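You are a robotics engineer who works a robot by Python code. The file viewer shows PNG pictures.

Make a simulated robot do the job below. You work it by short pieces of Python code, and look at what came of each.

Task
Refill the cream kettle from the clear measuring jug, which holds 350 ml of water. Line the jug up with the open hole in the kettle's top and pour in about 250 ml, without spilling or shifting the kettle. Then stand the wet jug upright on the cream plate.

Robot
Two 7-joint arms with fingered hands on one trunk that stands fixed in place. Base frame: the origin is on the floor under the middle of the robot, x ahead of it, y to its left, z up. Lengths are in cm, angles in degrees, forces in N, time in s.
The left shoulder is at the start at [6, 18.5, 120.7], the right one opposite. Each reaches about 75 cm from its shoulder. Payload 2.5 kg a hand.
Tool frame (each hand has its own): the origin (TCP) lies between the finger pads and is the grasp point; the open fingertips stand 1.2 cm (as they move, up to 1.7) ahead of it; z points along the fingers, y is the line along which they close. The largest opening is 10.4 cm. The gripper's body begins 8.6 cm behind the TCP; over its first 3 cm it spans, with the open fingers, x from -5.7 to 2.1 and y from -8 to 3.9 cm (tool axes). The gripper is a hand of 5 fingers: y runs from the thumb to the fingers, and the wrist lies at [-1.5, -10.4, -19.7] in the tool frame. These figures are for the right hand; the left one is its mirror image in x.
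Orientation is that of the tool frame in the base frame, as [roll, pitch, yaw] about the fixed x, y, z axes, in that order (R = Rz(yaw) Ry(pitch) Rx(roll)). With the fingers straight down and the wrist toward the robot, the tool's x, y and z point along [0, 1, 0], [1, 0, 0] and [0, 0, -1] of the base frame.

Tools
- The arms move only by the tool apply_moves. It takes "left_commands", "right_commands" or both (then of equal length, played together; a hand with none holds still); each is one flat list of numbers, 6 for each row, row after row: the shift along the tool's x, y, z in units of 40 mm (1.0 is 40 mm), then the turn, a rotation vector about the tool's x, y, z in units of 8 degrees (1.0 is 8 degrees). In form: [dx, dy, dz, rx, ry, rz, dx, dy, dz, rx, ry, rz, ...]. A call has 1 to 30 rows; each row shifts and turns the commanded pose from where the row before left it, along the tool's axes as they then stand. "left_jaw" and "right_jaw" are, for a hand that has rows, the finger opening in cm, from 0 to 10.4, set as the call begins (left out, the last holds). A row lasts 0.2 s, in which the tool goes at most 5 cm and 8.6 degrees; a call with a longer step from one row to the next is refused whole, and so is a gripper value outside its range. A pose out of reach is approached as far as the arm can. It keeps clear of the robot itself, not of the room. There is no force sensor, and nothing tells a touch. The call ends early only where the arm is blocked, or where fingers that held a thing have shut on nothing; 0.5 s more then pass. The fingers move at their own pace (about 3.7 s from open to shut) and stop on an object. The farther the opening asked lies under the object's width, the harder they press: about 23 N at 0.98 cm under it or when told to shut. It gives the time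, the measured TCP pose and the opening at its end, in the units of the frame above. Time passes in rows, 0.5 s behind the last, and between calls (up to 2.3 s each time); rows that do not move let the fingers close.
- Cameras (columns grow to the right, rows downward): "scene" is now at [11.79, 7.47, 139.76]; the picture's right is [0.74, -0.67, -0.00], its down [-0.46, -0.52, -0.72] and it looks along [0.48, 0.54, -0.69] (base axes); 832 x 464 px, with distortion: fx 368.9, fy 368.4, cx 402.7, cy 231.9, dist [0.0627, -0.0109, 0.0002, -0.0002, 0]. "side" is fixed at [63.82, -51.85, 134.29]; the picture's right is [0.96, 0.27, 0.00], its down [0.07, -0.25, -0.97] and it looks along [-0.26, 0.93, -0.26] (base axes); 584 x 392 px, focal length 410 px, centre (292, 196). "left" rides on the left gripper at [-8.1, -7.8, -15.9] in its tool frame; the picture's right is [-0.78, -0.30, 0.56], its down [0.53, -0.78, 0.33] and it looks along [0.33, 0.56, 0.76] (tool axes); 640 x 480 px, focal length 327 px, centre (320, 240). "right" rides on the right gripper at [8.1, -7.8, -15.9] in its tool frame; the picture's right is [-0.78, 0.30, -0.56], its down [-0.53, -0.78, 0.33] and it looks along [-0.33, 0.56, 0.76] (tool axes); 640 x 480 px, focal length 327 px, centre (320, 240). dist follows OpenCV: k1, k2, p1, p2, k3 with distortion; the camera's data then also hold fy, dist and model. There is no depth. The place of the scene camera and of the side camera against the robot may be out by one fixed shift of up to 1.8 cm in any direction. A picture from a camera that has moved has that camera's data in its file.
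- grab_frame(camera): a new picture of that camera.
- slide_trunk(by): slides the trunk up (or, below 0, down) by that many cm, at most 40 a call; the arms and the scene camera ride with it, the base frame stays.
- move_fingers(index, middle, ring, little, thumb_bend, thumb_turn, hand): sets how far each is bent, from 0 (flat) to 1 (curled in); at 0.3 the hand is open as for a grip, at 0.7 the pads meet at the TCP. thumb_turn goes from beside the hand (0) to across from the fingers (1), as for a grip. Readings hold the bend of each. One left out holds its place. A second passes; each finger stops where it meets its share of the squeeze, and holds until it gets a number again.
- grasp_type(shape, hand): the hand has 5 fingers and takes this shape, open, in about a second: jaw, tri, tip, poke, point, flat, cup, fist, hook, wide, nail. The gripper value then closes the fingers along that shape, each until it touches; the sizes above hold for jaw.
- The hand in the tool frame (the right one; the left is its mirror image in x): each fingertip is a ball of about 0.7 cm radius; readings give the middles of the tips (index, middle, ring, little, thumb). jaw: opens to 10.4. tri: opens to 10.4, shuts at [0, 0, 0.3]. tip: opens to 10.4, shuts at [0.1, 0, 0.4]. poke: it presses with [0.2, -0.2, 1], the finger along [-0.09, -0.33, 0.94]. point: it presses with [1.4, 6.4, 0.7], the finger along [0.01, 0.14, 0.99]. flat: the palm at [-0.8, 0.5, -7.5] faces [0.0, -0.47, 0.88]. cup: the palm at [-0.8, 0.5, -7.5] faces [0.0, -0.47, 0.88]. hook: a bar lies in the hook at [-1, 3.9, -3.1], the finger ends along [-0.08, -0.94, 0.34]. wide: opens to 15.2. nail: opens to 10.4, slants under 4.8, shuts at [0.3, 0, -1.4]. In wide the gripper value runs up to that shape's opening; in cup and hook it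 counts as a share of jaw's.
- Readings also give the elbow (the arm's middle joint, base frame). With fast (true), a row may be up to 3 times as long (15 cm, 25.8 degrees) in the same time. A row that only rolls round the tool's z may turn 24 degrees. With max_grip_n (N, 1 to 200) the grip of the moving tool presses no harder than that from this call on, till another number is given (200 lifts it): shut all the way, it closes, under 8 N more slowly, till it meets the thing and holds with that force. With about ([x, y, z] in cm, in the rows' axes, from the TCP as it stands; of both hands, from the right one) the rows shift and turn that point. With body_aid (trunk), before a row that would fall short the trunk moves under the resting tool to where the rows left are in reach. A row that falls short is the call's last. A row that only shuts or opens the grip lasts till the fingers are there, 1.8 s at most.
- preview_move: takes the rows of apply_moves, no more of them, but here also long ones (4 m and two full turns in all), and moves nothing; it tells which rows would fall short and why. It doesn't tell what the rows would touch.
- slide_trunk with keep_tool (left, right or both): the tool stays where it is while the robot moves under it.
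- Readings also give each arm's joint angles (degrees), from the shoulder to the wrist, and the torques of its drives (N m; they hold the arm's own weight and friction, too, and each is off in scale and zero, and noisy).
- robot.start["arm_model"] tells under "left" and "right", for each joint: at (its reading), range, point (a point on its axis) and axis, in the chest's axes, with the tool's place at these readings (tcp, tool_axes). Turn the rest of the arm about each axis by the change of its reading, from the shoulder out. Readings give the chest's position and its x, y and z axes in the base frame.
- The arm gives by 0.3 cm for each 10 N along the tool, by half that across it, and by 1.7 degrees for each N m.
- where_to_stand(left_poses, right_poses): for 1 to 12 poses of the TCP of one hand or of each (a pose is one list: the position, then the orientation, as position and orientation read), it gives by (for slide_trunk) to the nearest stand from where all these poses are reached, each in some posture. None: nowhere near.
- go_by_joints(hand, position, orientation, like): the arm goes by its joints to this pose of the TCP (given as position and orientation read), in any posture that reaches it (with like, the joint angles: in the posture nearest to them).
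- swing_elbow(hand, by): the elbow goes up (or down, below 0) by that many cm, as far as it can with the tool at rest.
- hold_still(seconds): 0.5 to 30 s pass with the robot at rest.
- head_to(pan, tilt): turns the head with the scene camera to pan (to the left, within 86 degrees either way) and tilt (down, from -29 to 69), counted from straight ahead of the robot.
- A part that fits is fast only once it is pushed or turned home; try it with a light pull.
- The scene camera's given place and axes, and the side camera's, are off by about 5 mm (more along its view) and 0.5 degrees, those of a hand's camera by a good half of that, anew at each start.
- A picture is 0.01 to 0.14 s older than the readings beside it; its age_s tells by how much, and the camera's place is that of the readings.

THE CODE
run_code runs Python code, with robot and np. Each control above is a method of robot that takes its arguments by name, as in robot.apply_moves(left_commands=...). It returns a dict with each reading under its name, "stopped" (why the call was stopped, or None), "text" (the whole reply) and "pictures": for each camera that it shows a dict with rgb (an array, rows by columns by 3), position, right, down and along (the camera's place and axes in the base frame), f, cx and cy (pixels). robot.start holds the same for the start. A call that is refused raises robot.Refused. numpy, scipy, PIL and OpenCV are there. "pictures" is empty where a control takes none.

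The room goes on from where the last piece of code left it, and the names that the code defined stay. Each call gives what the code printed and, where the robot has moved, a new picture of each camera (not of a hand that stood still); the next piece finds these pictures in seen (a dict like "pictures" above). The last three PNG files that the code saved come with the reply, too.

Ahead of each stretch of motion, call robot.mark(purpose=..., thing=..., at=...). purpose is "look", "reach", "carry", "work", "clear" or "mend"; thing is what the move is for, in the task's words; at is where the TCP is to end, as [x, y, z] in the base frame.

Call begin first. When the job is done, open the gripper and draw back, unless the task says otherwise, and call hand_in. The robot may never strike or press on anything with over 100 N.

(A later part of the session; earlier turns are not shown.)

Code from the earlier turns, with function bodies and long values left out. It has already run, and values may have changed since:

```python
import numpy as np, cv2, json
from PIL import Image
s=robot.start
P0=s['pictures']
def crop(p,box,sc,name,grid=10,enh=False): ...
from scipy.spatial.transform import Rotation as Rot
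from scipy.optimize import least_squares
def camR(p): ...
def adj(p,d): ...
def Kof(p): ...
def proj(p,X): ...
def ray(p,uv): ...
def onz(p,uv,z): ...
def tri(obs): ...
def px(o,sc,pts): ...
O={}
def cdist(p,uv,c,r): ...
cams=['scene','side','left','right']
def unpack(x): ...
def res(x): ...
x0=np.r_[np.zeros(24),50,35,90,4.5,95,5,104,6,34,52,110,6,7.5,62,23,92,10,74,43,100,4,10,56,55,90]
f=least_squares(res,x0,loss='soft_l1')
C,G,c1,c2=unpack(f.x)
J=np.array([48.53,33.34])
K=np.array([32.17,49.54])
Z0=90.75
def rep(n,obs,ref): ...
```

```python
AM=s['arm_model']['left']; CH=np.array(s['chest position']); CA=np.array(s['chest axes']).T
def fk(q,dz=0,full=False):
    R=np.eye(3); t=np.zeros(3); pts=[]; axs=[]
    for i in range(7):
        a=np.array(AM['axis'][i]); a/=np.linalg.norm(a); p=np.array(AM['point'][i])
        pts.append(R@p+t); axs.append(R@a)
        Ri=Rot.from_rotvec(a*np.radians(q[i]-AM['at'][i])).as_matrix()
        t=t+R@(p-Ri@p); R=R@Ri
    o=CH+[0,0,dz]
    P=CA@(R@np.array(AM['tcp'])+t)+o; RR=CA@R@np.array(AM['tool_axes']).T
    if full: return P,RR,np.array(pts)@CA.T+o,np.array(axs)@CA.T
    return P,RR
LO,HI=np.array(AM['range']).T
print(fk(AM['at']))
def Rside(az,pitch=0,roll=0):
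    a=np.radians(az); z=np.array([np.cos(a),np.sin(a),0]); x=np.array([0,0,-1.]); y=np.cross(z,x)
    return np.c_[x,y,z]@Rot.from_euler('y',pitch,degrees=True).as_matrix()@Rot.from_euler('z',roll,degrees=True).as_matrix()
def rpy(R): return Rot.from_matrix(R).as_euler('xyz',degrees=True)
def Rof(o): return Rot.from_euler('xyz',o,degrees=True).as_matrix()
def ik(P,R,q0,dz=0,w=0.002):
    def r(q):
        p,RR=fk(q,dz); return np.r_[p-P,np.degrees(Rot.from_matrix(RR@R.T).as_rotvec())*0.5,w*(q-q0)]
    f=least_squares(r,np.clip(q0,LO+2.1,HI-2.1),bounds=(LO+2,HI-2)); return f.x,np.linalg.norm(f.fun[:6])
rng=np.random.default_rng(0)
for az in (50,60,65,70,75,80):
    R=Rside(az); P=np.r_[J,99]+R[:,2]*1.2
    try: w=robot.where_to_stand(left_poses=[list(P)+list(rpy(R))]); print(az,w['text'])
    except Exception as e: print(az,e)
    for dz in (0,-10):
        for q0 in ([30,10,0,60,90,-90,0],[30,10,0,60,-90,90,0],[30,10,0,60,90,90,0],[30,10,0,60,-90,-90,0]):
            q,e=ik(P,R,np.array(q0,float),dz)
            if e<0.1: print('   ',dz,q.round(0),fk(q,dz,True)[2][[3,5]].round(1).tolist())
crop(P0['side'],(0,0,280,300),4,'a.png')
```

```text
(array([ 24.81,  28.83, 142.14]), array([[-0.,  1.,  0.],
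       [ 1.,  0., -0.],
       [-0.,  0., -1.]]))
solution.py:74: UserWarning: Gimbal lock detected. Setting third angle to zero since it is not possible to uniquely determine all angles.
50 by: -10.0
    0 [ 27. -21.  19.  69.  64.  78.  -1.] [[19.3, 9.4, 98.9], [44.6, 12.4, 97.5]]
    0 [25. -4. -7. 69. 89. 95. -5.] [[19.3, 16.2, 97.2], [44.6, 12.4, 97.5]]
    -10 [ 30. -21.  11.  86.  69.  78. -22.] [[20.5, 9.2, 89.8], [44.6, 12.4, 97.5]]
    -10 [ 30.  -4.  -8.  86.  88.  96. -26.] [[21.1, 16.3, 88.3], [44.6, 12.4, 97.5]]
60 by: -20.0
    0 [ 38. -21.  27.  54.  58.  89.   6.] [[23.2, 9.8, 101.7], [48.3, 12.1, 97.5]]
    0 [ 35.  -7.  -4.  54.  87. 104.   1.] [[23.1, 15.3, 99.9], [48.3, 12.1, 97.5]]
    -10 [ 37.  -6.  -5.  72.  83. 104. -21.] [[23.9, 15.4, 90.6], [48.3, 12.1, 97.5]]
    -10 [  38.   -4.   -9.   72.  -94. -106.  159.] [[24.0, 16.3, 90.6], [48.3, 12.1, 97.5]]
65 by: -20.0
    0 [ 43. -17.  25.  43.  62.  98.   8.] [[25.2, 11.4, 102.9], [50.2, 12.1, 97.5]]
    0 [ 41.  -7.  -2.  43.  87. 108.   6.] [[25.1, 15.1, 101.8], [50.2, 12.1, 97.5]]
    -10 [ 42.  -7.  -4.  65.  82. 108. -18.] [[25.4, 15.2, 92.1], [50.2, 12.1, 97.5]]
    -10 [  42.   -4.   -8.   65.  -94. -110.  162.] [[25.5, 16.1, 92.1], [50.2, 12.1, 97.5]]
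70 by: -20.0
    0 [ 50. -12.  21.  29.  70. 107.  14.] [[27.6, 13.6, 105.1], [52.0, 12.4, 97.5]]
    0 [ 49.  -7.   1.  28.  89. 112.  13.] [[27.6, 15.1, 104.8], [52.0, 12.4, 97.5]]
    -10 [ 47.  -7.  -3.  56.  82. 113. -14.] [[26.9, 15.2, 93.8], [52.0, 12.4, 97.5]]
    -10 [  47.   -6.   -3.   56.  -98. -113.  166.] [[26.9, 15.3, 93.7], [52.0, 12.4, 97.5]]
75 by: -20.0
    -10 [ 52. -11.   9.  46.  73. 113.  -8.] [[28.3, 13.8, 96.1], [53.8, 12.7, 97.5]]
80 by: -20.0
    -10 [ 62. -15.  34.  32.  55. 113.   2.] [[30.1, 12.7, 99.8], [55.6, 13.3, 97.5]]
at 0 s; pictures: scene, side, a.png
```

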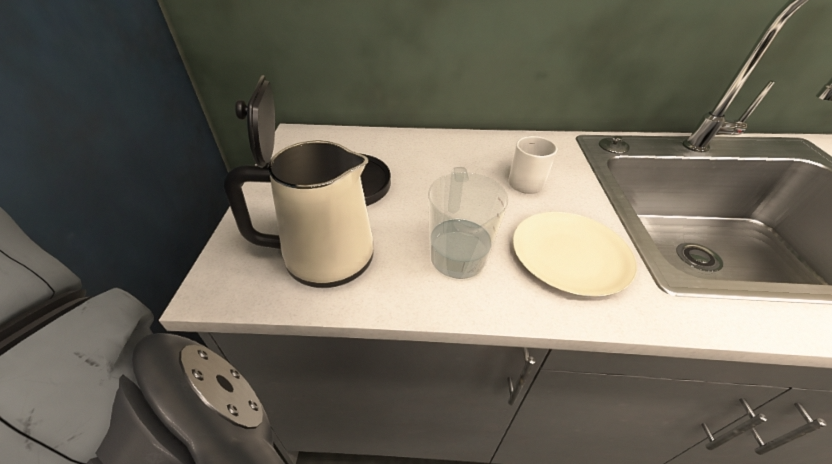

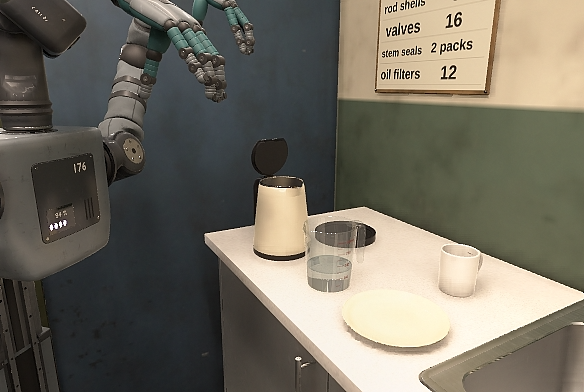

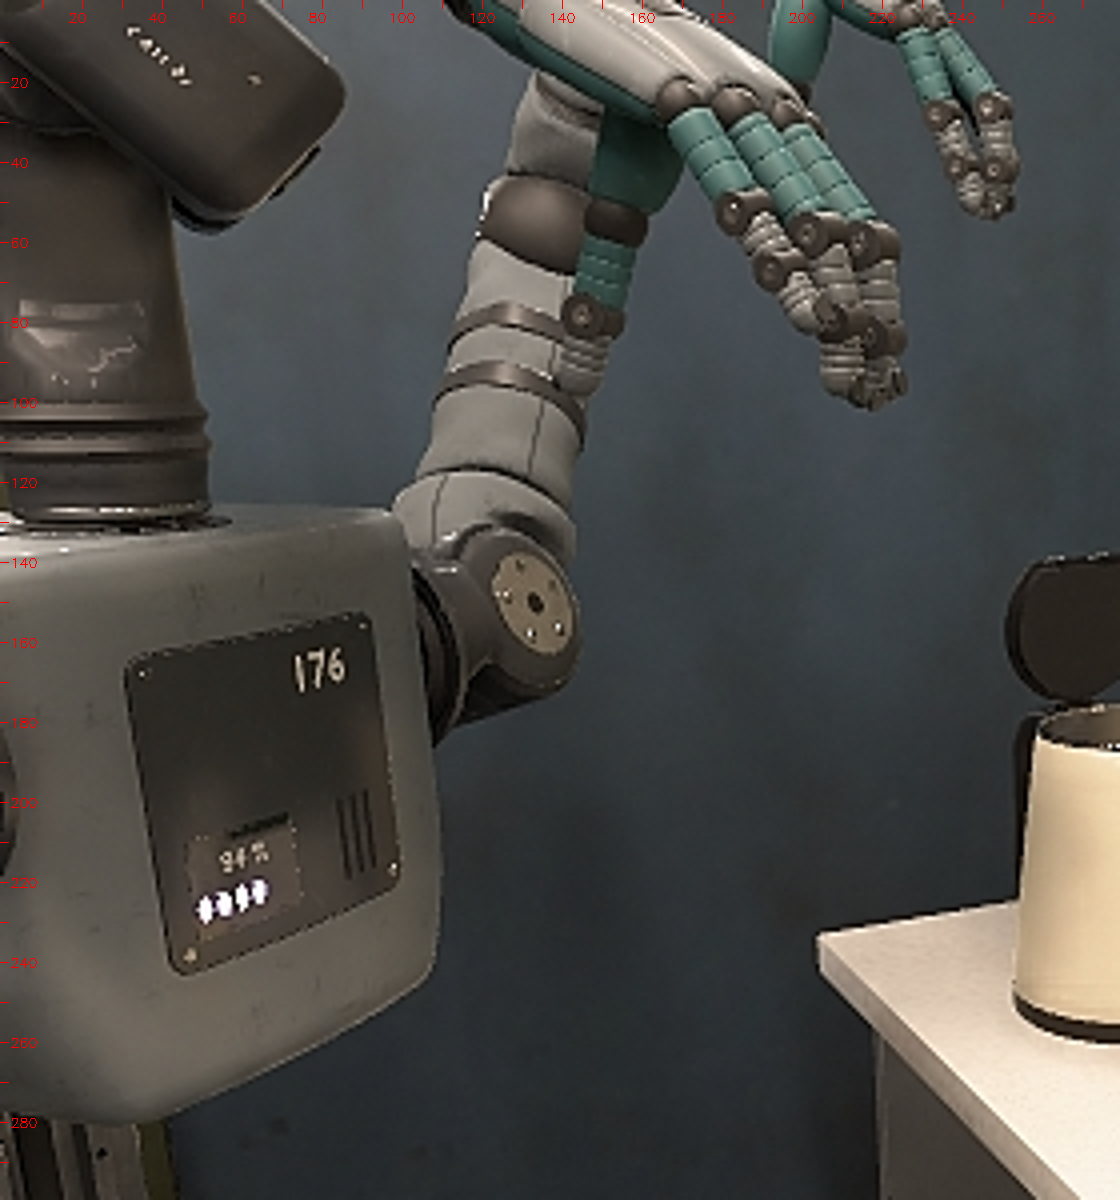

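```python
import warnings; warnings.filterwarnings('ignore')
# jug frame: origin at the centre of its foot, x to the spout, z up
H=14.45
def rin(h): return 4.73+(h-0.25)*0.0751
g=np.mgrid[-7.4:7.4:0.1,-6:6:0.1,0.3:H:0.1].reshape(3,-1).T+rng.uniform(-.05,.05,(1,3))*[1,1,0]
ang=np.degrees(np.arctan2(g[:,1],g[:,0]))
def bulge(ang,h): return 1.4*np.exp(-(ang/17.)**2)*np.clip((h-(H-3.2))/3.2,0,1)
GV=g[np.hypot(g[:,0],g[:,1])<rin(g[:,2])+bulge(ang,g[:,2])]
def vol(t,pt):
    n=np.array([-np.sin(np.radians(t)),0,np.cos(np.radians(t))]); return ((GV-pt)@n<0).sum()*1e-3
TIP=np.array([7.2,0,H]); ROOT=np.array([rin(H-3.2),0,H-3.2]); PLAIN=np.array([rin(H),0,H])
for t in (48,50,52,54,56,58,60,62,64,66,67,68,69,70,72,74): print(t,[round(vol(t,p)) for p in (TIP,ROOT,PLAIN)])
def seg(a,b,r,n=8): return [np.r_[np.array(a)+(np.array(b)-a)*u,r] for u in np.linspace(0,1,n)]
HS={}
HS['palm']=np.array(sum([seg([x,-4,-11.2],[x,4.3,-6.8],1.6) for x in (-0.8,0.5,1.8,3,4.2)],[]))
HS['fing']=np.array(sum([seg([x,4.3,-6.8],[x,6.6,-3.5],1.0,4)+seg([x,6.6,-3.5],[x,6.2,0],0.9,4) for x in (-1.3,1,3,4.8)],[])+seg([-.5,-3.5,-8.5],[0,-5.8,-4.5],1.8,4)+seg([0,-6,-4.5],[0,-6.2,0],1,4))
HS['wrist']=np.array(seg([1.5,-5,-12.5],[1.5,-10.4,-19.7],3.6)+[[1.5,-10.4,-19.7,4.5]])
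HS['cam']=np.array(seg([-8.4,-8.4,-16.7],[-2,-8,-16.5],2,4)+[[-8.4,-8.4,-16.7,3.0]])
tt=np.radians(np.arange(0,360,10))
JS=np.array([[(rin(h)+.2+bulge((np.degrees(a)+180)%360-180,h))*np.cos(a),(rin(h)+.2+bulge((np.degrees(a)+180)%360-180,h))*np.sin(a),h,0] for h in np.linspace(0,H,15) for a in tt]+seg([-9.3,0,13],[-9.8,0,3],1))
def e(a): return np.array([np.cos(np.radians(a)),np.sin(np.radians(a)),0])
KP=[]
for z in np.linspace(Z0,110.3,30):
    for a in range(0,360,5):
        r=7.8+(6.0-7.8)*(z-Z0)/19.5+2.1*np.exp(-(((a+37+180)%360-180)/16)**2)*np.clip((z-107)/3.3,0,1)
        KP.append(np.r_[K,z]+r*e(a))
for l in np.linspace(-5.8,5.8,13):
    for h in np.linspace(0,11,12):
        if l*l+(h-5.8)**2<36:
            for d in (4.2,6.0): KP.append(np.r_[K,110.5+h]+d*e(141)+l*e(231))
for q in seg([6,0,108.5],[11.5,0,108],0)+seg([11.5,0,108],[13,0,95],0):
    for l in (-1.3,1.3): KP.append(np.r_[K,q[2]+1]+q[0]*e(141)+l*e(231))
KP=np.array(KP)
from scipy.spatial import cKDTree
KT=cKDTree(KP)
def Rjug(az,t): return Rot.from_euler('ZY',[az,t],degrees=True).as_matrix()
def grasp(zaz,zg,depth=1.2):
    R=Rside(zaz); P=np.r_[J,zg]+R[:,2]*depth; Rj=Rjug(228,0)
    return Rj.T@(P-np.r_[J,Z0]),Rj.T@R
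def pourpose(gr,lip,az,t):
    Rj=Rjug(az,t); o=lip-Rj@TIP
    return o+Rj@gr[0],Rj@gr[1],o,Rj
def clear(P,R,o=None,Rj=None):
    d={k:(KT.query(P+v[:,:3]@R.T)[0]-v[:,3]).min() for k,v in HS.items()}
    if o is not None: d['jug']=KT.query(o+JS[:,:3]@Rj.T)[0].min()
    return {k:round(float(v),1) for k,v in d.items()}
for zaz in (60,68):
  gr=grasp(zaz,98.5)
  for az in (110,141,170,185):
    for t,hh in ((50,6),(68,4.5)):
        lip=np.r_[K,110.2+hh]-2.5*e(az)
        P,R,o,Rj=pourpose(gr,lip,az,t); q,er=ik(P,R,np.array([20,30,0,90,90,70,0.]))
        print(zaz,az,t,clear(P,R,o,Rj),q.round(0),round(er,2),fk(q,0,True)[2][[3,5]].round(0).tolist())
```

```text
48 [503, 386, 645]
50 [456, 354, 606]
52 [408, 322, 565]
54 [359, 292, 521]
56 [313, 263, 475]
58 [269, 235, 429]
60 [227, 209, 385]
62 [189, 183, 342]
64 [153, 160, 300]
66 [120, 138, 260]
67 [105, 127, 241]
68 [91, 117, 223]
69 [78, 108, 205]
70 [65, 98, 188]
72 [43, 80, 154]
74 [25, 64, 123]
60 110 50 {'palm': 0.2, 'fing': 1.6, 'wrist': 0.3, 'cam': 1.3, 'jug': 3.9} [-62.  61.  36. 115.  62.  50. 135.] 0.0 [[-4.0, 43.0, 114.0], [20.0, 42.0, 104.0]]
60 110 68 {'palm': 1.0, 'fing': 2.3, 'wrist': 1.9, 'cam': 2.4, 'jug': 4.3} [-50.  59.  25. 118.  73.  53. 134.] 0.0 [[-3.0, 42.0, 111.0], [21.0, 38.0, 104.0]]
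60 141 50 {'palm': -0.5, 'fing': 1.7, 'wrist': 0.3, 'cam': 3.1, 'jug': 2.8} [-24.  46.  17. 115.  93.  37.  78.] 0.0 [[0.0, 38.0, 103.0], [26.0, 37.0, 104.0]]
60 141 68 {'palm': 0.3, 'fing': 2.5, 'wrist': 1.9, 'cam': 2.4, 'jug': 3.7} [-14.  45.   7. 113.  92.  50.  88.] 0.0 [[3.0, 38.0, 102.0], [29.0, 34.0, 104.0]]
60 170 50 {'palm': -1.1, 'fing': 1.0, 'wrist': -0.3, 'cam': 3.0, 'jug': 3.6} [ -0.  36.   8. 104. 100.  50.  47.] 0.0 [[8.0, 35.0, 99.0], [33.0, 35.0, 104.0]]
60 170 68 {'palm': -0.4, 'fing': 1.6, 'wrist': 0.5, 'cam': 2.4, 'jug': 4.2} [ 8. 36.  0. 95. 91. 62. 67.] 0.0 [[11.0, 34.0, 99.0], [36.0, 34.0, 104.0]]
60 185 50 {'palm': -0.7, 'fing': 1.1, 'wrist': -1.1, 'cam': 3.0, 'jug': 4.0} [ 9. 33.  6. 94. 97. 59. 41.] 0.0 [[12.0, 34.0, 99.0], [37.0, 36.0, 104.0]]
60 185 68 {'palm': -0.1, 'fing': 1.8, 'wrist': 0.2, 'cam': 2.4, 'jug': 3.7} [18. 34. -1. 83. 87. 70. 62.] 0.0 [[15.0, 34.0, 100.0], [40.0, 36.0, 104.0]]
68 110 50 {'palm': 0.7, 'fing': 1.4, 'wrist': 1.8, 'cam': 2.4, 'jug': 3.9} [-63.  55.  40. 122.  70.  39. 127.] 0.0 [[-6.0, 41.0, 113.0], [19.0, 40.0, 106.0]]
68 110 68 {'palm': 1.4, 'fing': 2.0, 'wrist': 3.1, 'cam': 3.7, 'jug': 4.3} [-51.  51.  31. 126.  79.  40. 126.] 0.0 [[-6.0, 40.0, 109.0], [20.0, 37.0, 105.0]]
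68 141 50 {'palm': -0.4, 'fing': 0.9, 'wrist': 1.8, 'cam': 5.0, 'jug': 2.8} [-16.  29.  22. 122. 113.  25.  46.] 0.0 [[1.0, 32.0, 98.0], [26.0, 34.0, 106.0]]
68 141 68 {'palm': 0.6, 'fing': 1.9, 'wrist': 3.1, 'cam': 4.3, 'jug': 3.7} [-11.  32.  14. 119. 103.  39.  69.] 0.0 [[3.0, 33.0, 98.0], [28.0, 32.0, 105.0]]
68 170 50 {'palm': -0.4, 'fing': 2.0, 'wrist': 0.9, 'cam': 5.1, 'jug': 3.6} [  4.  30.   9. 107. 107.  53.  34.] 0.0 [[10.0, 32.0, 98.0], [34.0, 33.0, 106.0]]
68 170 68 {'palm': 0.4, 'fing': 2.4, 'wrist': 1.6, 'cam': 4.3, 'jug': 4.2} [11. 30.  4. 99. 96. 61. 56.] 0.0 [[12.0, 32.0, 98.0], [37.0, 32.0, 105.0]]
68 185 50 {'palm': 0.1, 'fing': 2.0, 'wrist': -0.0, 'cam': 5.0, 'jug': 4.0} [ 14.  28.   6.  95. 100.  63.  33.] 0.0 [[14.0, 31.0, 98.0], [38.0, 34.0, 106.0]]
68 185 68 {'palm': 0.7, 'fing': 2.4, 'wrist': 1.1, 'cam': 4.3, 'jug': 3.7} [21. 29.  1. 85. 91. 71. 55.] 0.0 [[16.0, 32.0, 99.0], [41.0, 34.0, 105.0]]
at 0 s; pictures: none, as the robot has not moved
```

```python
gr=grasp(67,99.2)
for az in (105,115,125,135,150,170,190,205):
    out=[]
    for t in (40,50,58,68):
        for hh in np.arange(2,14,0.25):
            lip=np.r_[K,110.2+hh]-2.7*e(az)+0.5*e(az+90)
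            P,R,o,Rj=pourpose(gr,lip,az,t); c=clear(P,R,o,Rj)
            if min(c.values())>=1.5: break
        out.append((t,hh,min(c,key=c.get)))
    print(az,out)
q0=np.array(s['left_joint angles'])
Rp=Rside(48); Pp=np.r_[J,101]-9*Rp[:,2]
q1,er=ik(Pp,Rp,np.array([25,0,-15,75,90,100,0.])); print(q1,er)
for u in np.linspace(0,1,11):
    P,R,pts,_=fk(q0+(q1-q0)*u,0,True); print(round(u,1),P,R[:,2],R[:,0],pts[3],pts[5],min(clear(P,R).values()))
def rows_from(P,R,poses):
    out=[]
    for p,r in poses:
        out+=list(R.T@(p-P)/4)+list(np.degrees(Rot.from_matrix(R.T@r).as_rotvec())/8); P,R=p,r
    return [float(v) for v in out]
Pc=np.array(s['left_position']); Rc=Rof(s['left_orientation'])
r=robot.preview_move(left_commands=rows_from(Pc,Rc,[(Pp,Rp)])); print(r['text'])
r=robot.preview_move(left_commands=rows_from(Pc,Rc,[fk(q0+(q1-q0)*u) for u in np.linspace(0,1,31)[1:]])); print(r['text'],r.keys())
```

```text
105 [(40, np.float64(8.75), 'wrist'), (50, np.float64(6.75), 'palm'), (58, np.float64(5.75), 'palm'), (68, np.float64(4.75), 'palm')]
115 [(40, np.float64(9.25), 'palm'), (50, np.float64(7.25), 'palm'), (58, np.float64(5.75), 'palm'), (68, np.float64(4.75), 'palm')]
125 [(40, np.float64(10.0), 'palm'), (50, np.float64(7.75), 'palm'), (58, np.float64(6.25), 'palm'), (68, np.float64(5.0), 'palm')]
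135 [(40, np.float64(10.5), 'palm'), (50, np.float64(8.25), 'palm'), (58, np.float64(6.75), 'palm'), (68, np.float64(5.25), 'palm')]
150 [(40, np.float64(10.75), 'palm'), (50, np.float64(8.5), 'palm'), (58, np.float64(7.0), 'palm'), (68, np.float64(5.5), 'palm')]
170 [(40, np.float64(10.75), 'palm'), (50, np.float64(8.5), 'palm'), (58, np.float64(7.0), 'palm'), (68, np.float64(5.75), 'palm')]
190 [(40, np.float64(11.25), 'wrist'), (50, np.float64(10.25), 'wrist'), (58, np.float64(8.75), 'wrist'), (68, np.float64(7.0), 'wrist')]
205 [(40, np.float64(11.5), 'wrist'), (50, np.float64(10.0), 'wrist'), (58, np.float64(8.25), 'wrist'), (68, np.float64(4.75), 'palm')]
[ 12.97  -6.5  -21.94  90.03  84.4  106.99 -15.14] 0.00048309175870179925
0.0 [ 24.8   28.83 142.11] [ 0. -0. -1.] [ 0.  1. -0.] [  0.72  35.78 140.88] [ 14.35  30.34 161.83] 25.7
0.1 [ 33.66  33.76 141.25] [ 0.28 -0.23 -0.93] [ 0.06  0.97 -0.22] [  2.67  40.51 136.13] [ 18.28  39.68 156.38] 23.2
0.2 [ 41.53  38.97 139.36] [ 0.52 -0.38 -0.76] [ 0.11  0.92 -0.39] [  4.82  43.78 130.35] [ 22.62  46.69 148.49] 19.9
0.3 [ 48.07  43.79 135.85] [ 0.71 -0.44 -0.55] [ 0.13  0.85 -0.51] [  7.01  45.38 123.91] [ 27.03  50.74 138.91] 12.9
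0.4 [ 53.03  47.32 130.77] [ 0.86 -0.4  -0.32] [ 0.14  0.78 -0.61] [  9.11  45.18 117.23] [ 31.16  51.48 128.55] 2.9
0.5 [ 56.18  48.85 124.64] [ 0.95 -0.29 -0.12] [ 0.13  0.71 -0.69] [ 10.96  43.21 110.77] [ 34.69  48.89 118.42] 2.1
0.6 [ 57.38  48.07 118.23] [ 0.99 -0.11  0.05] [ 0.11  0.63 -0.77] [ 12.45  39.58 104.97] [ 37.36  43.25 109.5 ] -3.4
0.7 [ 56.54  45.08 112.28] [0.98 0.1  0.15] [ 0.08  0.53 -0.84] [ 13.51  34.55 100.22] [ 38.97  35.15 102.63] 4.6
0.8 [ 53.66  40.25 107.29] [0.92 0.33 0.19] [ 0.05  0.4  -0.92] [14.09 28.44 96.85] [39.44 25.41 98.48] 6.5
0.9 [ 48.89  34.01 103.5 ] [0.82 0.56 0.14] [ 0.02  0.22 -0.97] [14.19 21.68 95.09] [38.77 15.01 97.42] 7.0
1.0 [ 42.51  26.65 101.  ] [0.67 0.74 0.  ] [ 0.  0. -1.] [13.83 14.71 95.07] [37.08  5.01 99.5 ] 11.4
left hand would fall short: row 1 (row 1: joint 4 at its end (1 is at the shoulder); short by 30.1 cm and 101.0 degrees; another posture of the arm reaches the last pose; with body_aid the robot looks for a place from which the rows are in reach)
left fingertips at the last pose, as now bent (base frame): [[38.3, 30.7, 101.5], [38.3, 30.8, 99.8], [38.0, 30.6, 98.1], [36.9, 29.0, 96.6], [46.9, 22.8, 100.9]]
every row is in reach
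left fingertips at the last pose, as now bent (base frame): [[38.3, 30.7, 101.5], [38.3, 30.8, 99.8], [37.9, 30.6, 98.1], [36.9, 29.0, 96.6], [46.9, 22.8, 100.9]] dict_keys(['stopped', 'text', 'every row is in reach', 'left fingertips at the last pose, as now bent (base frame)', 'pictures'])
at 0 s; pictures: scene, side
```

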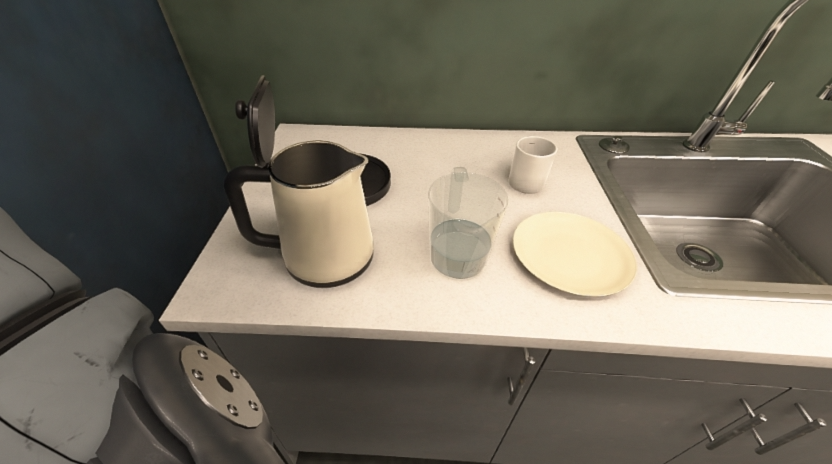

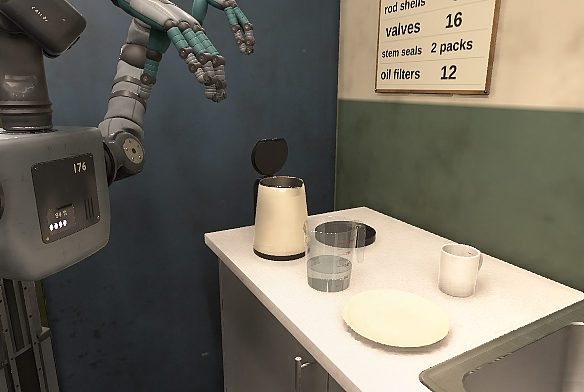

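```python
def rodr(a,th):
    Kx=np.array([[0,-a[2],a[1]],[a[2],0,-a[0]],[-a[1],a[0],0]]); return np.eye(3)+np.sin(th)[:,None,None]*Kx+(1-np.cos(th))[:,None,None]*(Kx@Kx)
def fkv(Q):
    n=len(Q); R=np.tile(np.eye(3),(n,1,1)); t=np.zeros((n,3)); pts=[]
    for i in range(7):
        a=np.array(AM['axis'][i]); a/=np.linalg.norm(a); p=np.array(AM['point'][i])
        pts.append(R@p+t); Ri=rodr(a,np.radians(Q[:,i]-AM['at'][i]))
        t=t+np.einsum('nij,nj->ni',R,p-Ri@p); R=R@Ri
    return (R@np.array(AM['tcp'])+t)@CA.T+CH, CA@R@np.array(AM['tool_axes']).T, np.stack(pts,1)@CA.T+CH
JW=np.r_[J,Z0]+JS[:,:3]@Rjug(228,0).T
RH=np.array(s['right_position'])+(np.vstack(list(HS.values()))[:,:3]*[-1,1,1])@Rof(s['right_orientation']).T
OT=cKDTree(np.vstack([KP,RH])); JT=cKDTree(JW)
WIDE=np.array(sum([seg([x,4.3,-6.8],[x,8.5,-1.3],1.0,4) for x in (-1.3,2,4.8)],[])+seg([0,-4,-8],[0,-8.5,-1.3],1.2,4)+list(HS['palm'][::5])+list(HS['wrist'][::2])+list(HS['cam'][-1:]))
Rp=Rside(42); Pp=np.r_[J,100.5]-8.5*Rp[:,2]
U=np.linspace(0,1,25)
from math import comb
NB=6; B=np.array([[comb(NB,k)*u**k*(1-u)**(NB-k) for k in range(NB+1)] for u in U])
def path(x): return B@np.vstack([q0,x.reshape(NB,7)])
def cost(x):
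    Q=path(x); P,R,pts=fkv(Q)
    dR=np.degrees(Rot.from_matrix(R[1:]@R[:-1].transpose(0,2,1)).as_rotvec())
    W=P[:,None]+np.einsum('nij,kj->nki',R,WIDE[:,:3])
    A=np.concatenate([pts[:,3:4]+(pts[:,5:6]-pts[:,3:4])*u for u in (0,.33,.66,1)],1)
    mj=np.clip(2.8+(1-U)*20,0,6)[:,None]
    return np.r_[np.diff(P,axis=0).ravel()*2,dR.ravel()*0.5,np.diff(Q,axis=0).ravel()*0.4,(P[-1]-Pp)*30,np.degrees(Rot.from_matrix(R[-1]@Rp.T).as_rotvec())*15,
       3*np.clip(9-(OT.query(W)[0]-WIDE[:,3]),0,None).ravel(),3*np.clip(13-OT.query(A)[0],0,None).ravel(),4*np.clip(mj-(JT.query(W)[0]-WIDE[:,3]),0,None).ravel(),
       np.clip(Q-(HI-6),0,None).ravel()*3,np.clip(LO+6-Q,0,None).ravel()*3]
x0=np.array([q0+(q1-q0)*k/NB for k in range(1,NB+1)]); x0[1:4,0]+=25; x0[1:4,1]-=25
ff=least_squares(cost,x0.ravel(),max_nfev=60)
Q=path(ff.x); P,R,pts=fkv(Q)
for i in range(0,25,2): print(Q[i].round(0),P[i].round(1),R[i][:,2],pts[i,3].round(0),pts[i,5].round(0))
print('len',np.linalg.norm(np.diff(P,axis=0),axis=1).sum(),'rot',np.degrees(Rot.from_matrix(R[1:]@R[:-1].transpose(0,2,1)).magnitude()), np.degrees(Rot.from_matrix(Rp@Rc.T).magnitude()))
base=list(zip(P[1:],R[1:]))
def gp(az,back,z=99.2): R=Rside(az); return np.r_[J,z]-back*R[:,2],R
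for za in (62,66,68,70,72):
    r=robot.preview_move(left_commands=rows_from(Pc,Rc,base+[gp(50,5),gp(58,2),gp(za,-1.2)])); print(za,r['text'].split('\n')[0])
```

```text
[  19.  138.   36.   77.  133. -106.   16.] [ 24.8  28.8 142.1] [ 0. -0. -1.] [  1.  36. 141.] [ 14.  30. 162.]
[ 19. 122.  42.  90. 127. -96.  21.] [ 28.7  28.5 139.4] [ 0.17 -0.11 -0.98] [  3.  41. 136.] [ 15.  33. 157.]
[ 16. 105.  48. 103. 117. -85.  23.] [ 32.3  28.  136.6] [ 0.34 -0.23 -0.91] [  5.  44. 129.] [ 17.  36. 150.]
[ 11.  88.  51. 115. 108. -73.  22.] [ 35.7  27.  133.8] [ 0.5  -0.36 -0.79] [  7.  46. 121.] [ 18.  37. 143.]
[  4.  70.  52. 125.  98. -60.  19.] [ 38.4  26.1 130.8] [ 0.63 -0.47 -0.62] [  8.  44. 113.] [ 20.  38. 135.]
[ -3.  54.  48. 133.  88. -44.  15.] [ 40.3  25.5 127.6] [ 0.73 -0.53 -0.42] [  7.  41. 106.] [ 21.  37. 126.]
[-10.  39.  39. 137.  78. -25.   8.] [ 41.5  25.2 124.3] [ 0.83 -0.52 -0.21] [  4.  36. 100.] [ 22.  35. 118.]
[-15.  26.  26. 137.  70.  -6.   1.] [ 42.   25.3 121. ] [ 0.9  -0.43 -0.01] [ 1. 31. 97.] [ 23.  31. 111.]
[-18.  14.  12. 134.  63.  15.  -6.] [ 42.   25.5 117.5] [ 0.96 -0.24  0.15] [-0. 25. 95.] [ 23.  25. 105.]
[-18.   3.  -1. 128.  59.  36. -12.] [ 41.6  25.4 113.8] [0.97 0.   0.24] [-0. 20. 94.] [ 24.  19. 101.]
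[-13.  -6. -10. 119.  59.  55. -16.] [ 41.3  25.3 110.1] [0.94 0.27 0.23] [ 2. 15. 94.] [27. 12. 99.]
[ -6. -14. -12. 108.  64.  72. -17.] [ 41.5  25.9 105.8] [0.85 0.5  0.14] [ 5. 11. 95.] [30.  8. 99.]
[  3. -17.  -9.  97.  74.  86. -13.] [ 42.2  27.6 100.5] [0.74 0.67 0.  ] [ 9. 10. 95.] [35.  7. 99.]
len 49.5896810918893 rot [7.05 6.68 6.75 6.97 7.17 7.23 7.16 7.   6.82 6.71 6.73 6.92 7.24 7.65 8.07 8.46 8.79 9.06 9.29 9.51 9.69 9.77 9.62 9.01] 146.60810263307494
62 left hand would fall short: row 16, 17, 18, 19, 20, 21, 22, 23, 24, 25, 26, 27 (row 16: the arm would meet the robot's body; short by 0.5 cm and 2.0 degrees; another posture of the arm reaches the last pose; with body_aid the robot looks for a place from which the rows are in reach)
66 left hand would fall short: row 16, 17, 18, 19, 20, 21, 22, 23, 24, 25, 26, 27 (row 16: the arm would meet the robot's body; short by 0.5 cm and 2.0 degrees; another posture of the arm reaches the last pose; with body_aid the robot looks for a place from which the rows are in reach)
68 left hand would fall short: row 16, 17, 18, 19, 20, 21, 22, 23, 24, 25, 26, 27 (row 16: the arm would meet the robot's body; short by 0.5 cm and 2.0 degrees; another posture of the arm reaches the last pose; with body_aid the robot looks for a place from which the rows are in reach)
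70 left hand would fall short: row 16, 17, 18, 19, 20, 21, 22, 23, 24, 25, 26, 27 (row 16: the arm would meet the robot's body; short by 0.5 cm and 2.0 degrees; another posture of the arm reaches the last pose; with body_aid the robot looks for a place from which the rows are in reach)
72 left hand would fall short: row 16, 17, 18, 19, 20, 21, 22, 23, 24, 25, 26, 27 (row 16: the arm would meet the robot's body; short by 0.5 cm and 2.0 degrees; another posture of the arm reaches the last pose; with body_aid the robot looks for a place from which the rows are in reach)
at 0 s; pictures: scene, side
```

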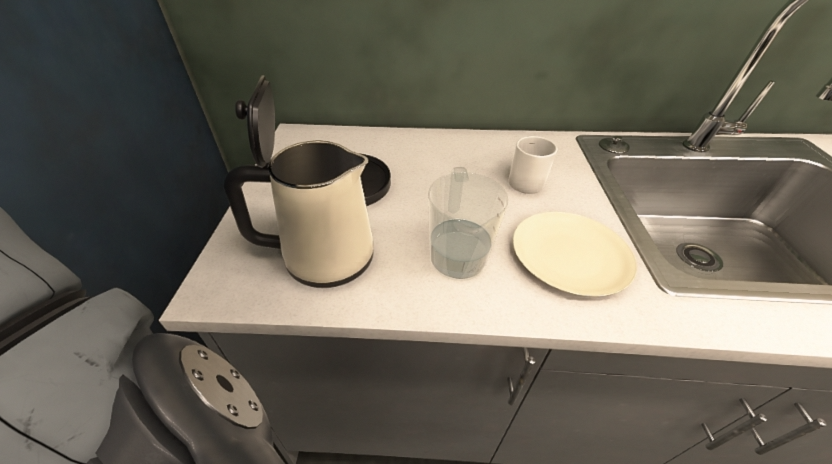

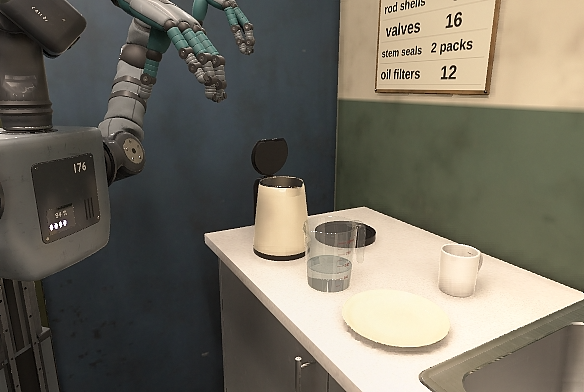

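```python
def emu(poses,q,sub=4,lam=0.02):
    out=[]; q=np.array(q,float); Pp_,Rp_=fk(q)
    for P,R in poses:
        rv=Rot.from_matrix(R@Rp_.T).as_rotvec()
        for u in np.linspace(0,1,sub+1)[1:]:
            Pt=Pp_+(P-Pp_)*u; Rt=Rot.from_rotvec(rv*u).as_matrix()@Rp_
            for it in range(3):
                p,r,pts,ax=fk(q,0,True); Jc=np.vstack([np.cross(ax,(p-pts)/100).T,ax.T*0.3])
                er=np.r_[(Pt-p)/100,Rot.from_matrix(Rt@r.T).as_rotvec()*0.3]
                q=np.clip(q+np.degrees(Jc.T@np.linalg.solve(Jc@Jc.T+lam**2*np.eye(6),er)),LO,HI)
        Pp_,Rp_=P,R; out.append(q.copy())
    return np.array(out)
print(emu(base,q0)[1::2].round(0))
def mkpath(j4max,wq,n=27):
    def c2(x):
        Q=path(x); return np.r_[cost(x),np.clip(Q[:,3]-j4max,0,None)*1.0,np.diff(Q,axis=0).ravel()*wq,np.clip(-8-Q[:,1],0,None)*2]
    f2=least_squares(c2,ff.x,max_nfev=30)
    UU=np.linspace(0,1,n+1); BB=np.array([[comb(NB,k)*u**k*(1-u)**(NB-k) for k in range(NB+1)] for u in UU])
    return f2.x,BB@np.vstack([q0,f2.x.reshape(NB,7)])
cand={}
for j4,wq in ((120,0.4),(110,0.4),(100,0.4),(110,1.0),(95,1.0)):
    x,Q=mkpath(j4,wq); P,R,pts=fkv(Q); b=list(zip(P[1:],R[1:])); cand[j4,wq]=(x,Q,b)
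    r=robot.preview_move(left_commands=rows_from(Pc,Rc,b+[gp(50,5),gp(58,2),gp(66,-1.2)]))
    print(j4,wq,'len',np.linalg.norm(np.diff(P,axis=0),axis=1).sum().round(),emu(b,q0)[-1].round(0),r['text'].split('\n')[0][:200])
```

```text
[[  23.  125.   35.   90.  130.  -93.   18.]
 [  27.  109.   33.  103.  122.  -80.   20.]
 [  33.   86.   31.  115.  106.  -75.   23.]
 [  27.   61.   39.  125.   91.  -73.   21.]
 [  17.   40.   43.  133.   81.  -64.   12.]
 [   9.   19.   42.  137.   77.  -52.   -1.]
 [   1.   -1.   37.  137.   81.  -38.  -21.]
 [  -3.  -23.   33.  134.  100.  -30.  -55.]
 [ -11.  -23.   22.  128.  147.  -24. -110.]
 [ -10.  -23.   19.  116.  164.  -38. -143.]
 [   2.  -23.   29.  101.  164.  -53. -154.]
 [  29.  -23.   54.   95.  164.  -65. -164.]]
120 0.4 len 58.0 [  3. -18.  -9.  97.  74.  85. -13.] every row is in reach
110 0.4 len 64.0 [  29.  -23.   54.   95.  164.  -66. -164.] every row is in reach
100 0.4 len 72.0 [  29.  -23.   54.   95.  164.  -66. -164.] every row is in reach
110 1.0 len 64.0 [  29.  -23.   54.   95.  164.  -66. -164.] every row is in reach
95 1.0 len 77.0 [  29.  -23.   54.   95.  164.  -66. -164.] every row is in reach
at 0 s; pictures: scene, side
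```

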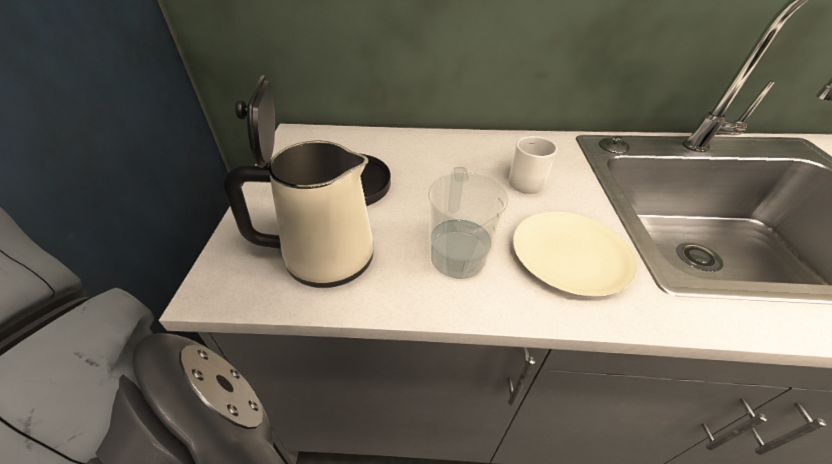

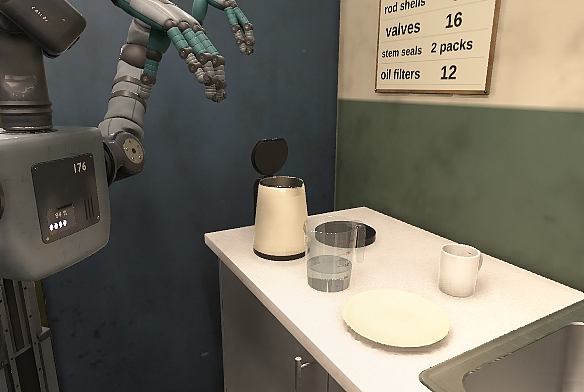

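```python
x,Q,b=cand[120,0.4]; P,R,pts=fkv(Q)
W=P[:,None]+np.einsum('nij,kj->nki',R,WIDE[:,:3])
dR=np.r_[0,np.degrees(Rot.from_matrix(R[1:]@R[:-1].transpose(0,2,1)).magnitude())]
for i in range(0,28): print(i,Q[i].round(0),P[i].round(1),pts[i,3].round(0),pts[i,5].round(0),round(dR[i],1),(OT.query(W[i])[0]-WIDE[:,3]).min().round(1),(JT.query(W[i])[0]-WIDE[:,3]).min().round(1))
for za in (68,70,72,74):
    r=robot.preview_move(left_commands=rows_from(Pc,Rc,b+[gp(50,5),gp(58,2),gp(za,-1.2)])); print(za,r['text'].split('\n')[0][:200])
gr=grasp(68,99.2)
for az in (105,115,125,141):
    ps=b[2::3]+[gp(50,5),gp(58,2),gp(68,-1.2),gp(66,-1.2,106)]
    ps+=[pourpose(gr,np.r_[K,123]-12*e(135),170,10)[:2],pourpose(gr,np.r_[K,122]-5*e(az),az,35)[:2],pourpose(gr,np.r_[K,117.5]-2.7*e(az),az,50)[:2],pourpose(gr,np.r_[K,115]-2.7*e(az),az,76)[:2]]
    ps+=[ps[-2],ps[-3],ps[-4],(np.array([64.9,20.6,105]),Rside(0)),(np.array([64.9,20.6,99.5]),Rside(0))]
    r=robot.preview_move(left_commands=rows_from(Pc,Rc,ps)); print(az,r['text'].split('\n')[0][:250])
```

```text
0 [  19.  138.   36.   77.  133. -106.   16.] [ 24.8  28.8 142.1] [  1.  36. 141.] [ 14.  30. 162.] 0.0 12.5 38.3
1 [ 20. 133.  36.  82. 133. -99.  16.] [ 27.1  28.5 141.1] [  1.  37. 139.] [ 15.  32. 160.] 6.5 12.3 37.3
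2 [ 20. 129.  36.  87. 131. -92.  17.] [ 29.3  27.9 140.3] [  1.  39. 138.] [ 16.  32. 158.] 6.1 11.9 36.8
3 [ 20. 124.  35.  92. 129. -85.  17.] [ 31.4  27.2 139.5] [  2.  40. 136.] [ 17.  33. 156.] 6.1 11.4 36.5
4 [ 21. 120.  35.  98. 126. -77.  17.] [ 33.4  26.4 138.7] [  2.  41. 135.] [ 18.  33. 153.] 6.1 11.1 35.2
5 [ 21. 115.  34. 103. 123. -70.  16.] [ 35.4  25.5 137.8] [  3.  43. 133.] [ 19.  33. 151.] 6.2 11.1 32.6
6 [ 20. 110.  32. 107. 120. -62.  15.] [ 37.4  24.6 136.8] [  4.  44. 131.] [ 20.  34. 148.] 6.4 11.6 30.0
7 [ 19. 104.  30. 111. 116. -54.  14.] [ 39.2  23.7 135.7] [  5.  44. 128.] [ 22.  34. 145.] 6.5 12.6 27.5
8 [ 18.  98.  28. 115. 112. -46.  13.] [ 40.9  22.8 134.6] [  6.  45. 126.] [ 23.  35. 142.] 6.7 14.2 25.0
9 [ 17.  92.  25. 118. 108. -38.  11.] [ 42.5  21.9 133.5] [  7.  45. 123.] [ 25.  35. 138.] 6.9 16.2 22.7
10 [ 15.  86.  21. 120. 104. -30.   9.] [ 44.   21.2 132.3] [  8.  45. 120.] [ 27.  35. 134.] 7.1 15.1 20.5
11 [ 13.  79.  18. 122. 100. -22.   6.] [ 45.2  20.8 131.1] [  9.  45. 117.] [ 28.  35. 130.] 7.3 12.9 18.7
12 [ 11.  72.  14. 123.  96. -13.   4.] [ 46.3  20.5 129.9] [  9.  44. 113.] [ 29.  34. 126.] 7.4 11.4 17.0
13 [  9.  65.  10. 123.  92.  -5.   1.] [ 47.2  20.6 128.5] [ 10.  43. 110.] [ 30.  34. 122.] 7.6 11.1 15.6
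14 [  7.  59.   6. 123.  87.   4.  -2.] [ 47.8  20.9 127.1] [ 10.  42. 107.] [ 31.  32. 118.] 7.8 9.3 13.1
15 [  5.  52.   2. 123.  84.  13.  -5.] [ 48.1  21.3 125.5] [  9.  40. 104.] [ 31.  31. 114.] 8.0 9.0 10.4
16 [  3.  45.  -2. 122.  80.  21.  -7.] [ 48.1  21.9 123.8] [  9.  38. 102.] [ 31.  29. 111.] 8.1 10.4 8.7
17 [  1.  39.  -5. 122.  76.  30. -10.] [ 47.8  22.5 122.1] [  8.  35. 100.] [ 31.  26. 108.] 8.3 12.4 7.2
18 [ -0.  33.  -9. 120.  73.  38. -12.] [ 47.2  23.2 120.3] [ 8. 33. 98.] [ 31.  24. 105.] 8.3 14.6 6.3
19 [ -1.  27. -12. 119.  71.  46. -15.] [ 46.4  23.8 118.6] [ 7. 30. 96.] [ 30.  21. 103.] 8.4 13.9 6.1
20 [ -2.  21. -15. 117.  69.  54. -16.] [ 45.4  24.3 116.9] [ 7. 28. 95.] [ 30.  19. 102.] 8.4 12.8 5.9
21 [ -2.  16. -17. 116.  68.  61. -18.] [ 44.4  24.8 115.2] [ 7. 25. 95.] [ 30.  16. 101.] 8.5 11.2 5.8
22 [ -2.  11. -19. 114.  68.  68. -19.] [ 43.5  25.3 113.3] [ 7. 23. 94.] [ 30.  14. 100.] 8.5 9.4 6.4
23 [ -2.   6. -20. 112.  68.  74. -20.] [ 42.8  25.7 111.4] [ 7. 21. 94.] [ 30.  11. 100.] 8.6 8.7 5.4
24 [ -1.   1. -21. 109.  70.  80. -20.] [ 42.3  26.1 109.1] [ 8. 18. 94.] [ 31.  10. 100.] 8.6 8.8 4.6
25 [  1.  -2. -21. 106.  73.  86. -20.] [ 42.1  26.4 106.6] [ 8. 17. 94.] [ 32.   8. 100.] 8.7 8.6 5.2
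26 [  3.  -6. -20. 102.  77.  91. -18.] [ 42.1  26.9 103.8] [ 9. 15. 94.] [33.  7. 99.] 8.7 8.5 5.7
27 [  5.  -8. -17.  97.  82.  95. -15.] [ 42.2  27.6 100.5] [10. 14. 94.] [35.  7. 99.] 8.9 8.4 6.2
68 every row is in reach
70 every row is in reach
72 every row is in reach
74 left hand would fall short: row 30 (row 30: joint 6 at its end (1 is at the shoulder); short by 0.3 cm and 2.0 degrees; the last pose is in reach with the trunk moved by -15.0 cm; with body_aid the ro
105 left hand would fall short: row 20, 21, 22 (row 20: joint 1, 5 at its end (1 is at the shoulder); short by 2.2 cm and 11.0 degrees; another posture of the arm reaches the last pose; with body_aid the robot looks for a place from which the rows are in
115 every row is in reach
125 every row is in reach
141 every row is in reach
at 0 s; pictures: scene, side
```

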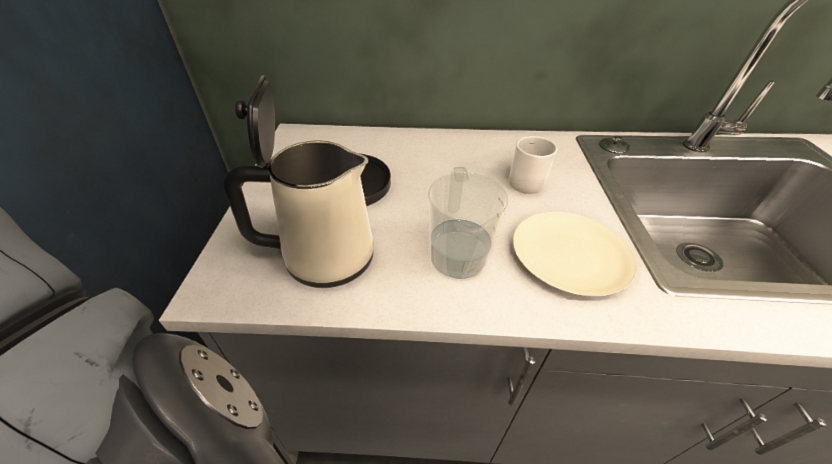

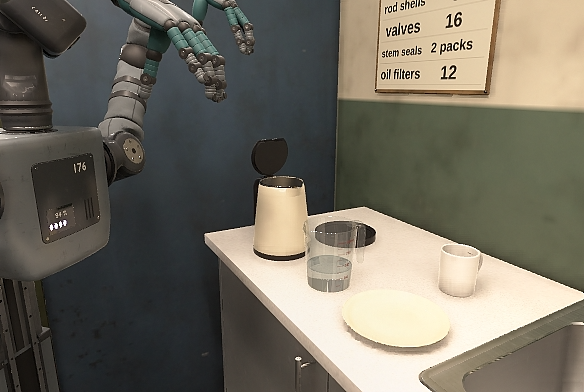

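```python
UU=np.linspace(0,0.985,31); BB=np.array([[comb(NB,k)*u**k*(1-u)**(NB-k) for k in range(NB+1)] for u in UU])
Q=BB@np.vstack([q0,x.reshape(NB,7)]); P,R,pts=fkv(Q)
R=Rot.from_matrix(R).as_matrix()
P=P+(Pc-P[0])*np.clip(1-UU*3,0,1)[:,None]
b=list(zip(P[1:],R[1:]))
rows=rows_from(Pc,Rc,b); a=np.array(rows).reshape(-1,6); print(np.linalg.norm(a[:,:3],axis=1).max()*4,np.linalg.norm(a[:,3:],axis=1).max()*8)
pv=robot.preview_move(left_commands=rows); print(pv['text'])
def show(r):
    print({k:r[k] for k in r if k in('t','stopped','chest position') or k.startswith('left')})
if 'every row is in reach' in pv['text']:
    robot.mark(purpose='reach',thing='clear measuring jug',at=[float(v) for v in gp(69,-1.2)[0]])
    r=robot.grasp_type(shape='wide',hand='left'); show(r)
    r=robot.apply_moves(left_commands=rows); show(r); print(r['text'][:300])
    CP,CR=b[-1]; print(CP,np.degrees(Rot.from_matrix(Rof(r['left_orientation'])@CR.T).as_rotvec()))
```

```text
2.8055732952109316 7.792628908952449
every row is in reach
left fingertips at the last pose, as now bent (base frame): [[38.6, 31.8, 102.6], [38.6, 32.0, 101.0], [38.2, 31.9, 99.2], [37.0, 30.5, 97.7], [46.0, 22.8, 101.6]]
{'stopped': None, 't': 0.9, 'left_position': [25.09, 29.01, 142.21], 'left_orientation': [-179.8, 0.2, 90.0], 'left_grip_width': 14.93, 'left_shape': 'wide', 'left_bend': [0.15, 0.17, 0.16, 0.04, 0.0, 1.0], 'left_fingertips': [[-0.62, 8.2, -1.3], [1.11, 8.21, -1.22], [2.82, 7.92, -1.37], [4.52, 7.48, -3.35], [-0.01, -8.28, -1.41]], 'left_joint angles': [19.1, 137.9, 35.9, 76.8, 133.4, -106.4, 16.5], 'left_joint torques': [1.52, 5.05, 1.76, -1.93, -0.23, 0.77, -0.02], 'left_elbow': [0.86, 35.51, 141.03], 'chest position': [0.24, 0.18, 120.72]}
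{'stopped': None, 't': 8.0, 'left_position': [42.19, 27.27, 101.85], 'left_orientation': [42.9, 86.7, 83.0], 'left_grip_width': 15.2, 'left_shape': 'wide', 'left_bend': [0.14, 0.16, 0.12, 0.01, 0.0, 1.0], 'left_fingertips': [[-0.56, 8.19, -1.48], [1.02, 8.38, -1.33], [2.81, 8.38, -1.7], [4.47, 7.53, -3.6], [0.01, -8.42, -1.52]], 'left_joint angles': [6.5, -1.0, -24.7, 99.7, 85.2, 100.9, -17.2], 'left_joint torques': [5.4, -0.42, -0.06, 4.19, -1.2, -0.34, -0.15], 'left_elbow': [10.9, 17.42, 94.29], "left joints allow a turn about the tool's z of": [180.0, -40.0], 'chest position': [0.34, 0.02, 120.75]}
t: 8.0
left_position: [42.19, 27.27, 101.85]
left_orientation: [42.9, 86.7, 83.0]
left_grip_width: 15.2
left_shape: wide
left_bend: [0.14, 0.16, 0.12, 0.01, 0.0, 1.0]
left_fingertips: [[-0.56, 8.19, -1.48], [1.02, 8.38, -1.33], [2.81, 8.38, -1.7], [4.47, 7.53, -3.6], [0.01, -8.42, -1.52]]
left_joint
[ 42.17  27.28 101.88] [ 0.21 -0.06  0.03]
at 8 s; pictures: scene, left, side
```

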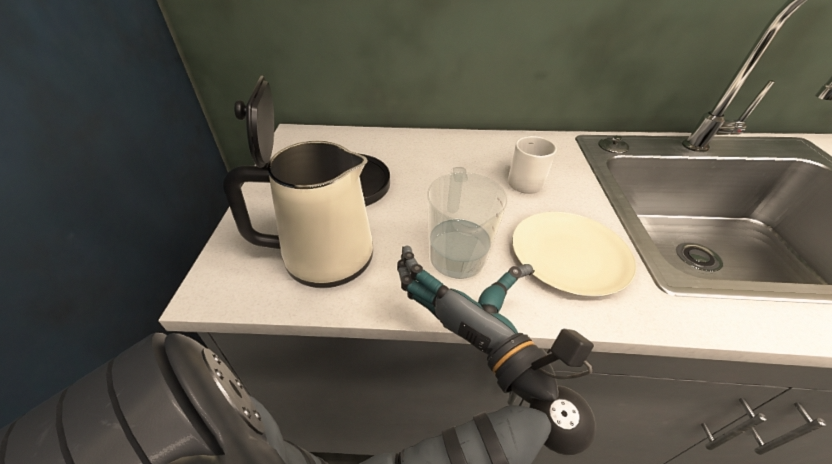

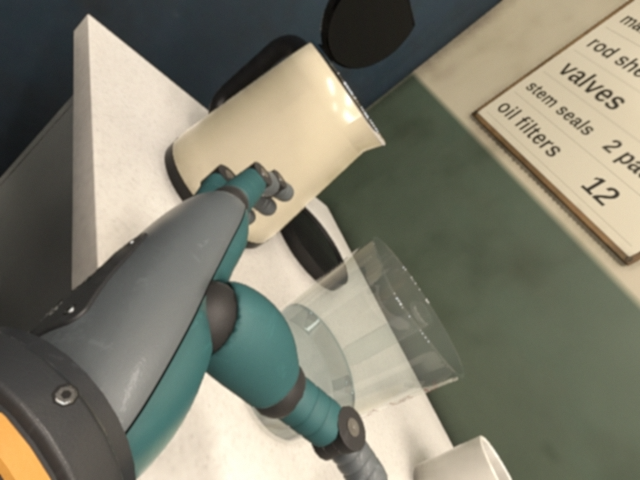

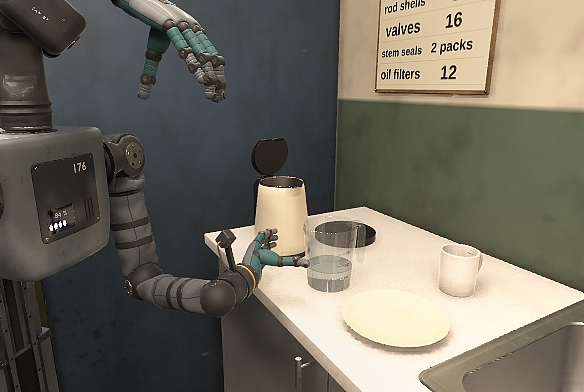

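```python
P1=dict(seen); r1=r
DX={c:f.x[6*i:6*i+6] for i,c in enumerate(cams)}
Rl0=camR(P0['left']); dl=np.r_[Rl0.T@DX['left'][:3],Rl0.T@DX['left'][3:]]
def cal(p,c):
    if c=='left': R=camR(p); return adj(p,np.r_[R@dl[:3],R@dl[3:]])
    return adj(p,DX[c])
def circ(c,r,n=72): t=np.linspace(0,2*np.pi,n,endpoint=False); return np.c_[c[0]+r*np.cos(t),c[1]+r*np.sin(t),np.full(n,c[2])]
def overlay(p,box,sc,name,pts=(),sph=None,enh=False):
    im=Image.fromarray(np.asarray(p['rgb']).astype(np.uint8)).crop(box); a=np.array(im.resize((im.width*sc,im.height*sc),Image.BICUBIC))
    if enh:
        lo,hi=np.percentile(a,1),np.percentile(a,99.5); a=np.clip((a.astype(float)-lo)/(hi-lo)*255,0,255).astype(np.uint8)
    cols=[(255,0,0),(0,0,255),(0,255,0),(255,0,255),(255,255,0)]
    for i,X in enumerate(pts):
        X=np.atleast_2d(X); X=X[(X-p['position'])@p['along']>1]
        if len(X)==0: continue
        for u in (proj(p,X)-box[:2])*sc:
            if np.abs(u).max()<5000: cv2.circle(a,(int(u[0]),int(u[1])),2,cols[i%5],-1)
    if sph is not None:
        for q in sph:
            u=(proj(p,q[:3])[0]-box[:2])*sc; cv2.circle(a,(int(u[0]),int(u[1])),int(q[3]*p['f']/((q[:3]-p['position'])@p['along'])*sc),(255,255,0),1)
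    Image.fromarray(a).save(name)
aa=np.arange(-180,180,4.)
RIM=np.c_[(5.92+bulge(aa,H))*np.cos(np.radians(aa)),(5.92+bulge(aa,H))*np.sin(np.radians(aa)),np.full(len(aa),H)]
jr=np.r_[J,Z0]+RIM@Rjug(228,0).T
Pm=np.array(r['left_position']); Rm=Rof(r['left_orientation']); tips=Pm+np.array(r['left_fingertips'])@Rm.T
M=[np.vstack([jr,circ(*G['krim'])]),np.vstack([circ(*G['jwat']),circ(*G['kbot'])]),np.vstack([circ(*G['jbot']),c1,circ(*G['mug'])]),tips]
S=np.vstack([HS['palm'][::7],HS['wrist'][[0,4,8]],HS['cam'][-1:]]); S=np.c_[Pm+S[:,:3]@Rm.T,S[:,3]]
overlay(cal(P1['left'],'left'),(60,0,520,480),3,'a.png',M)
overlay(cal(P1['scene'],'scene'),(380,160,620,464),4,'b.png',M,S)
overlay(cal(P1['side'],'side'),(180,170,380,330),6,'c.png',M,S)
```

```text
at 8 s; pictures: a.png, b.png, c.png
```

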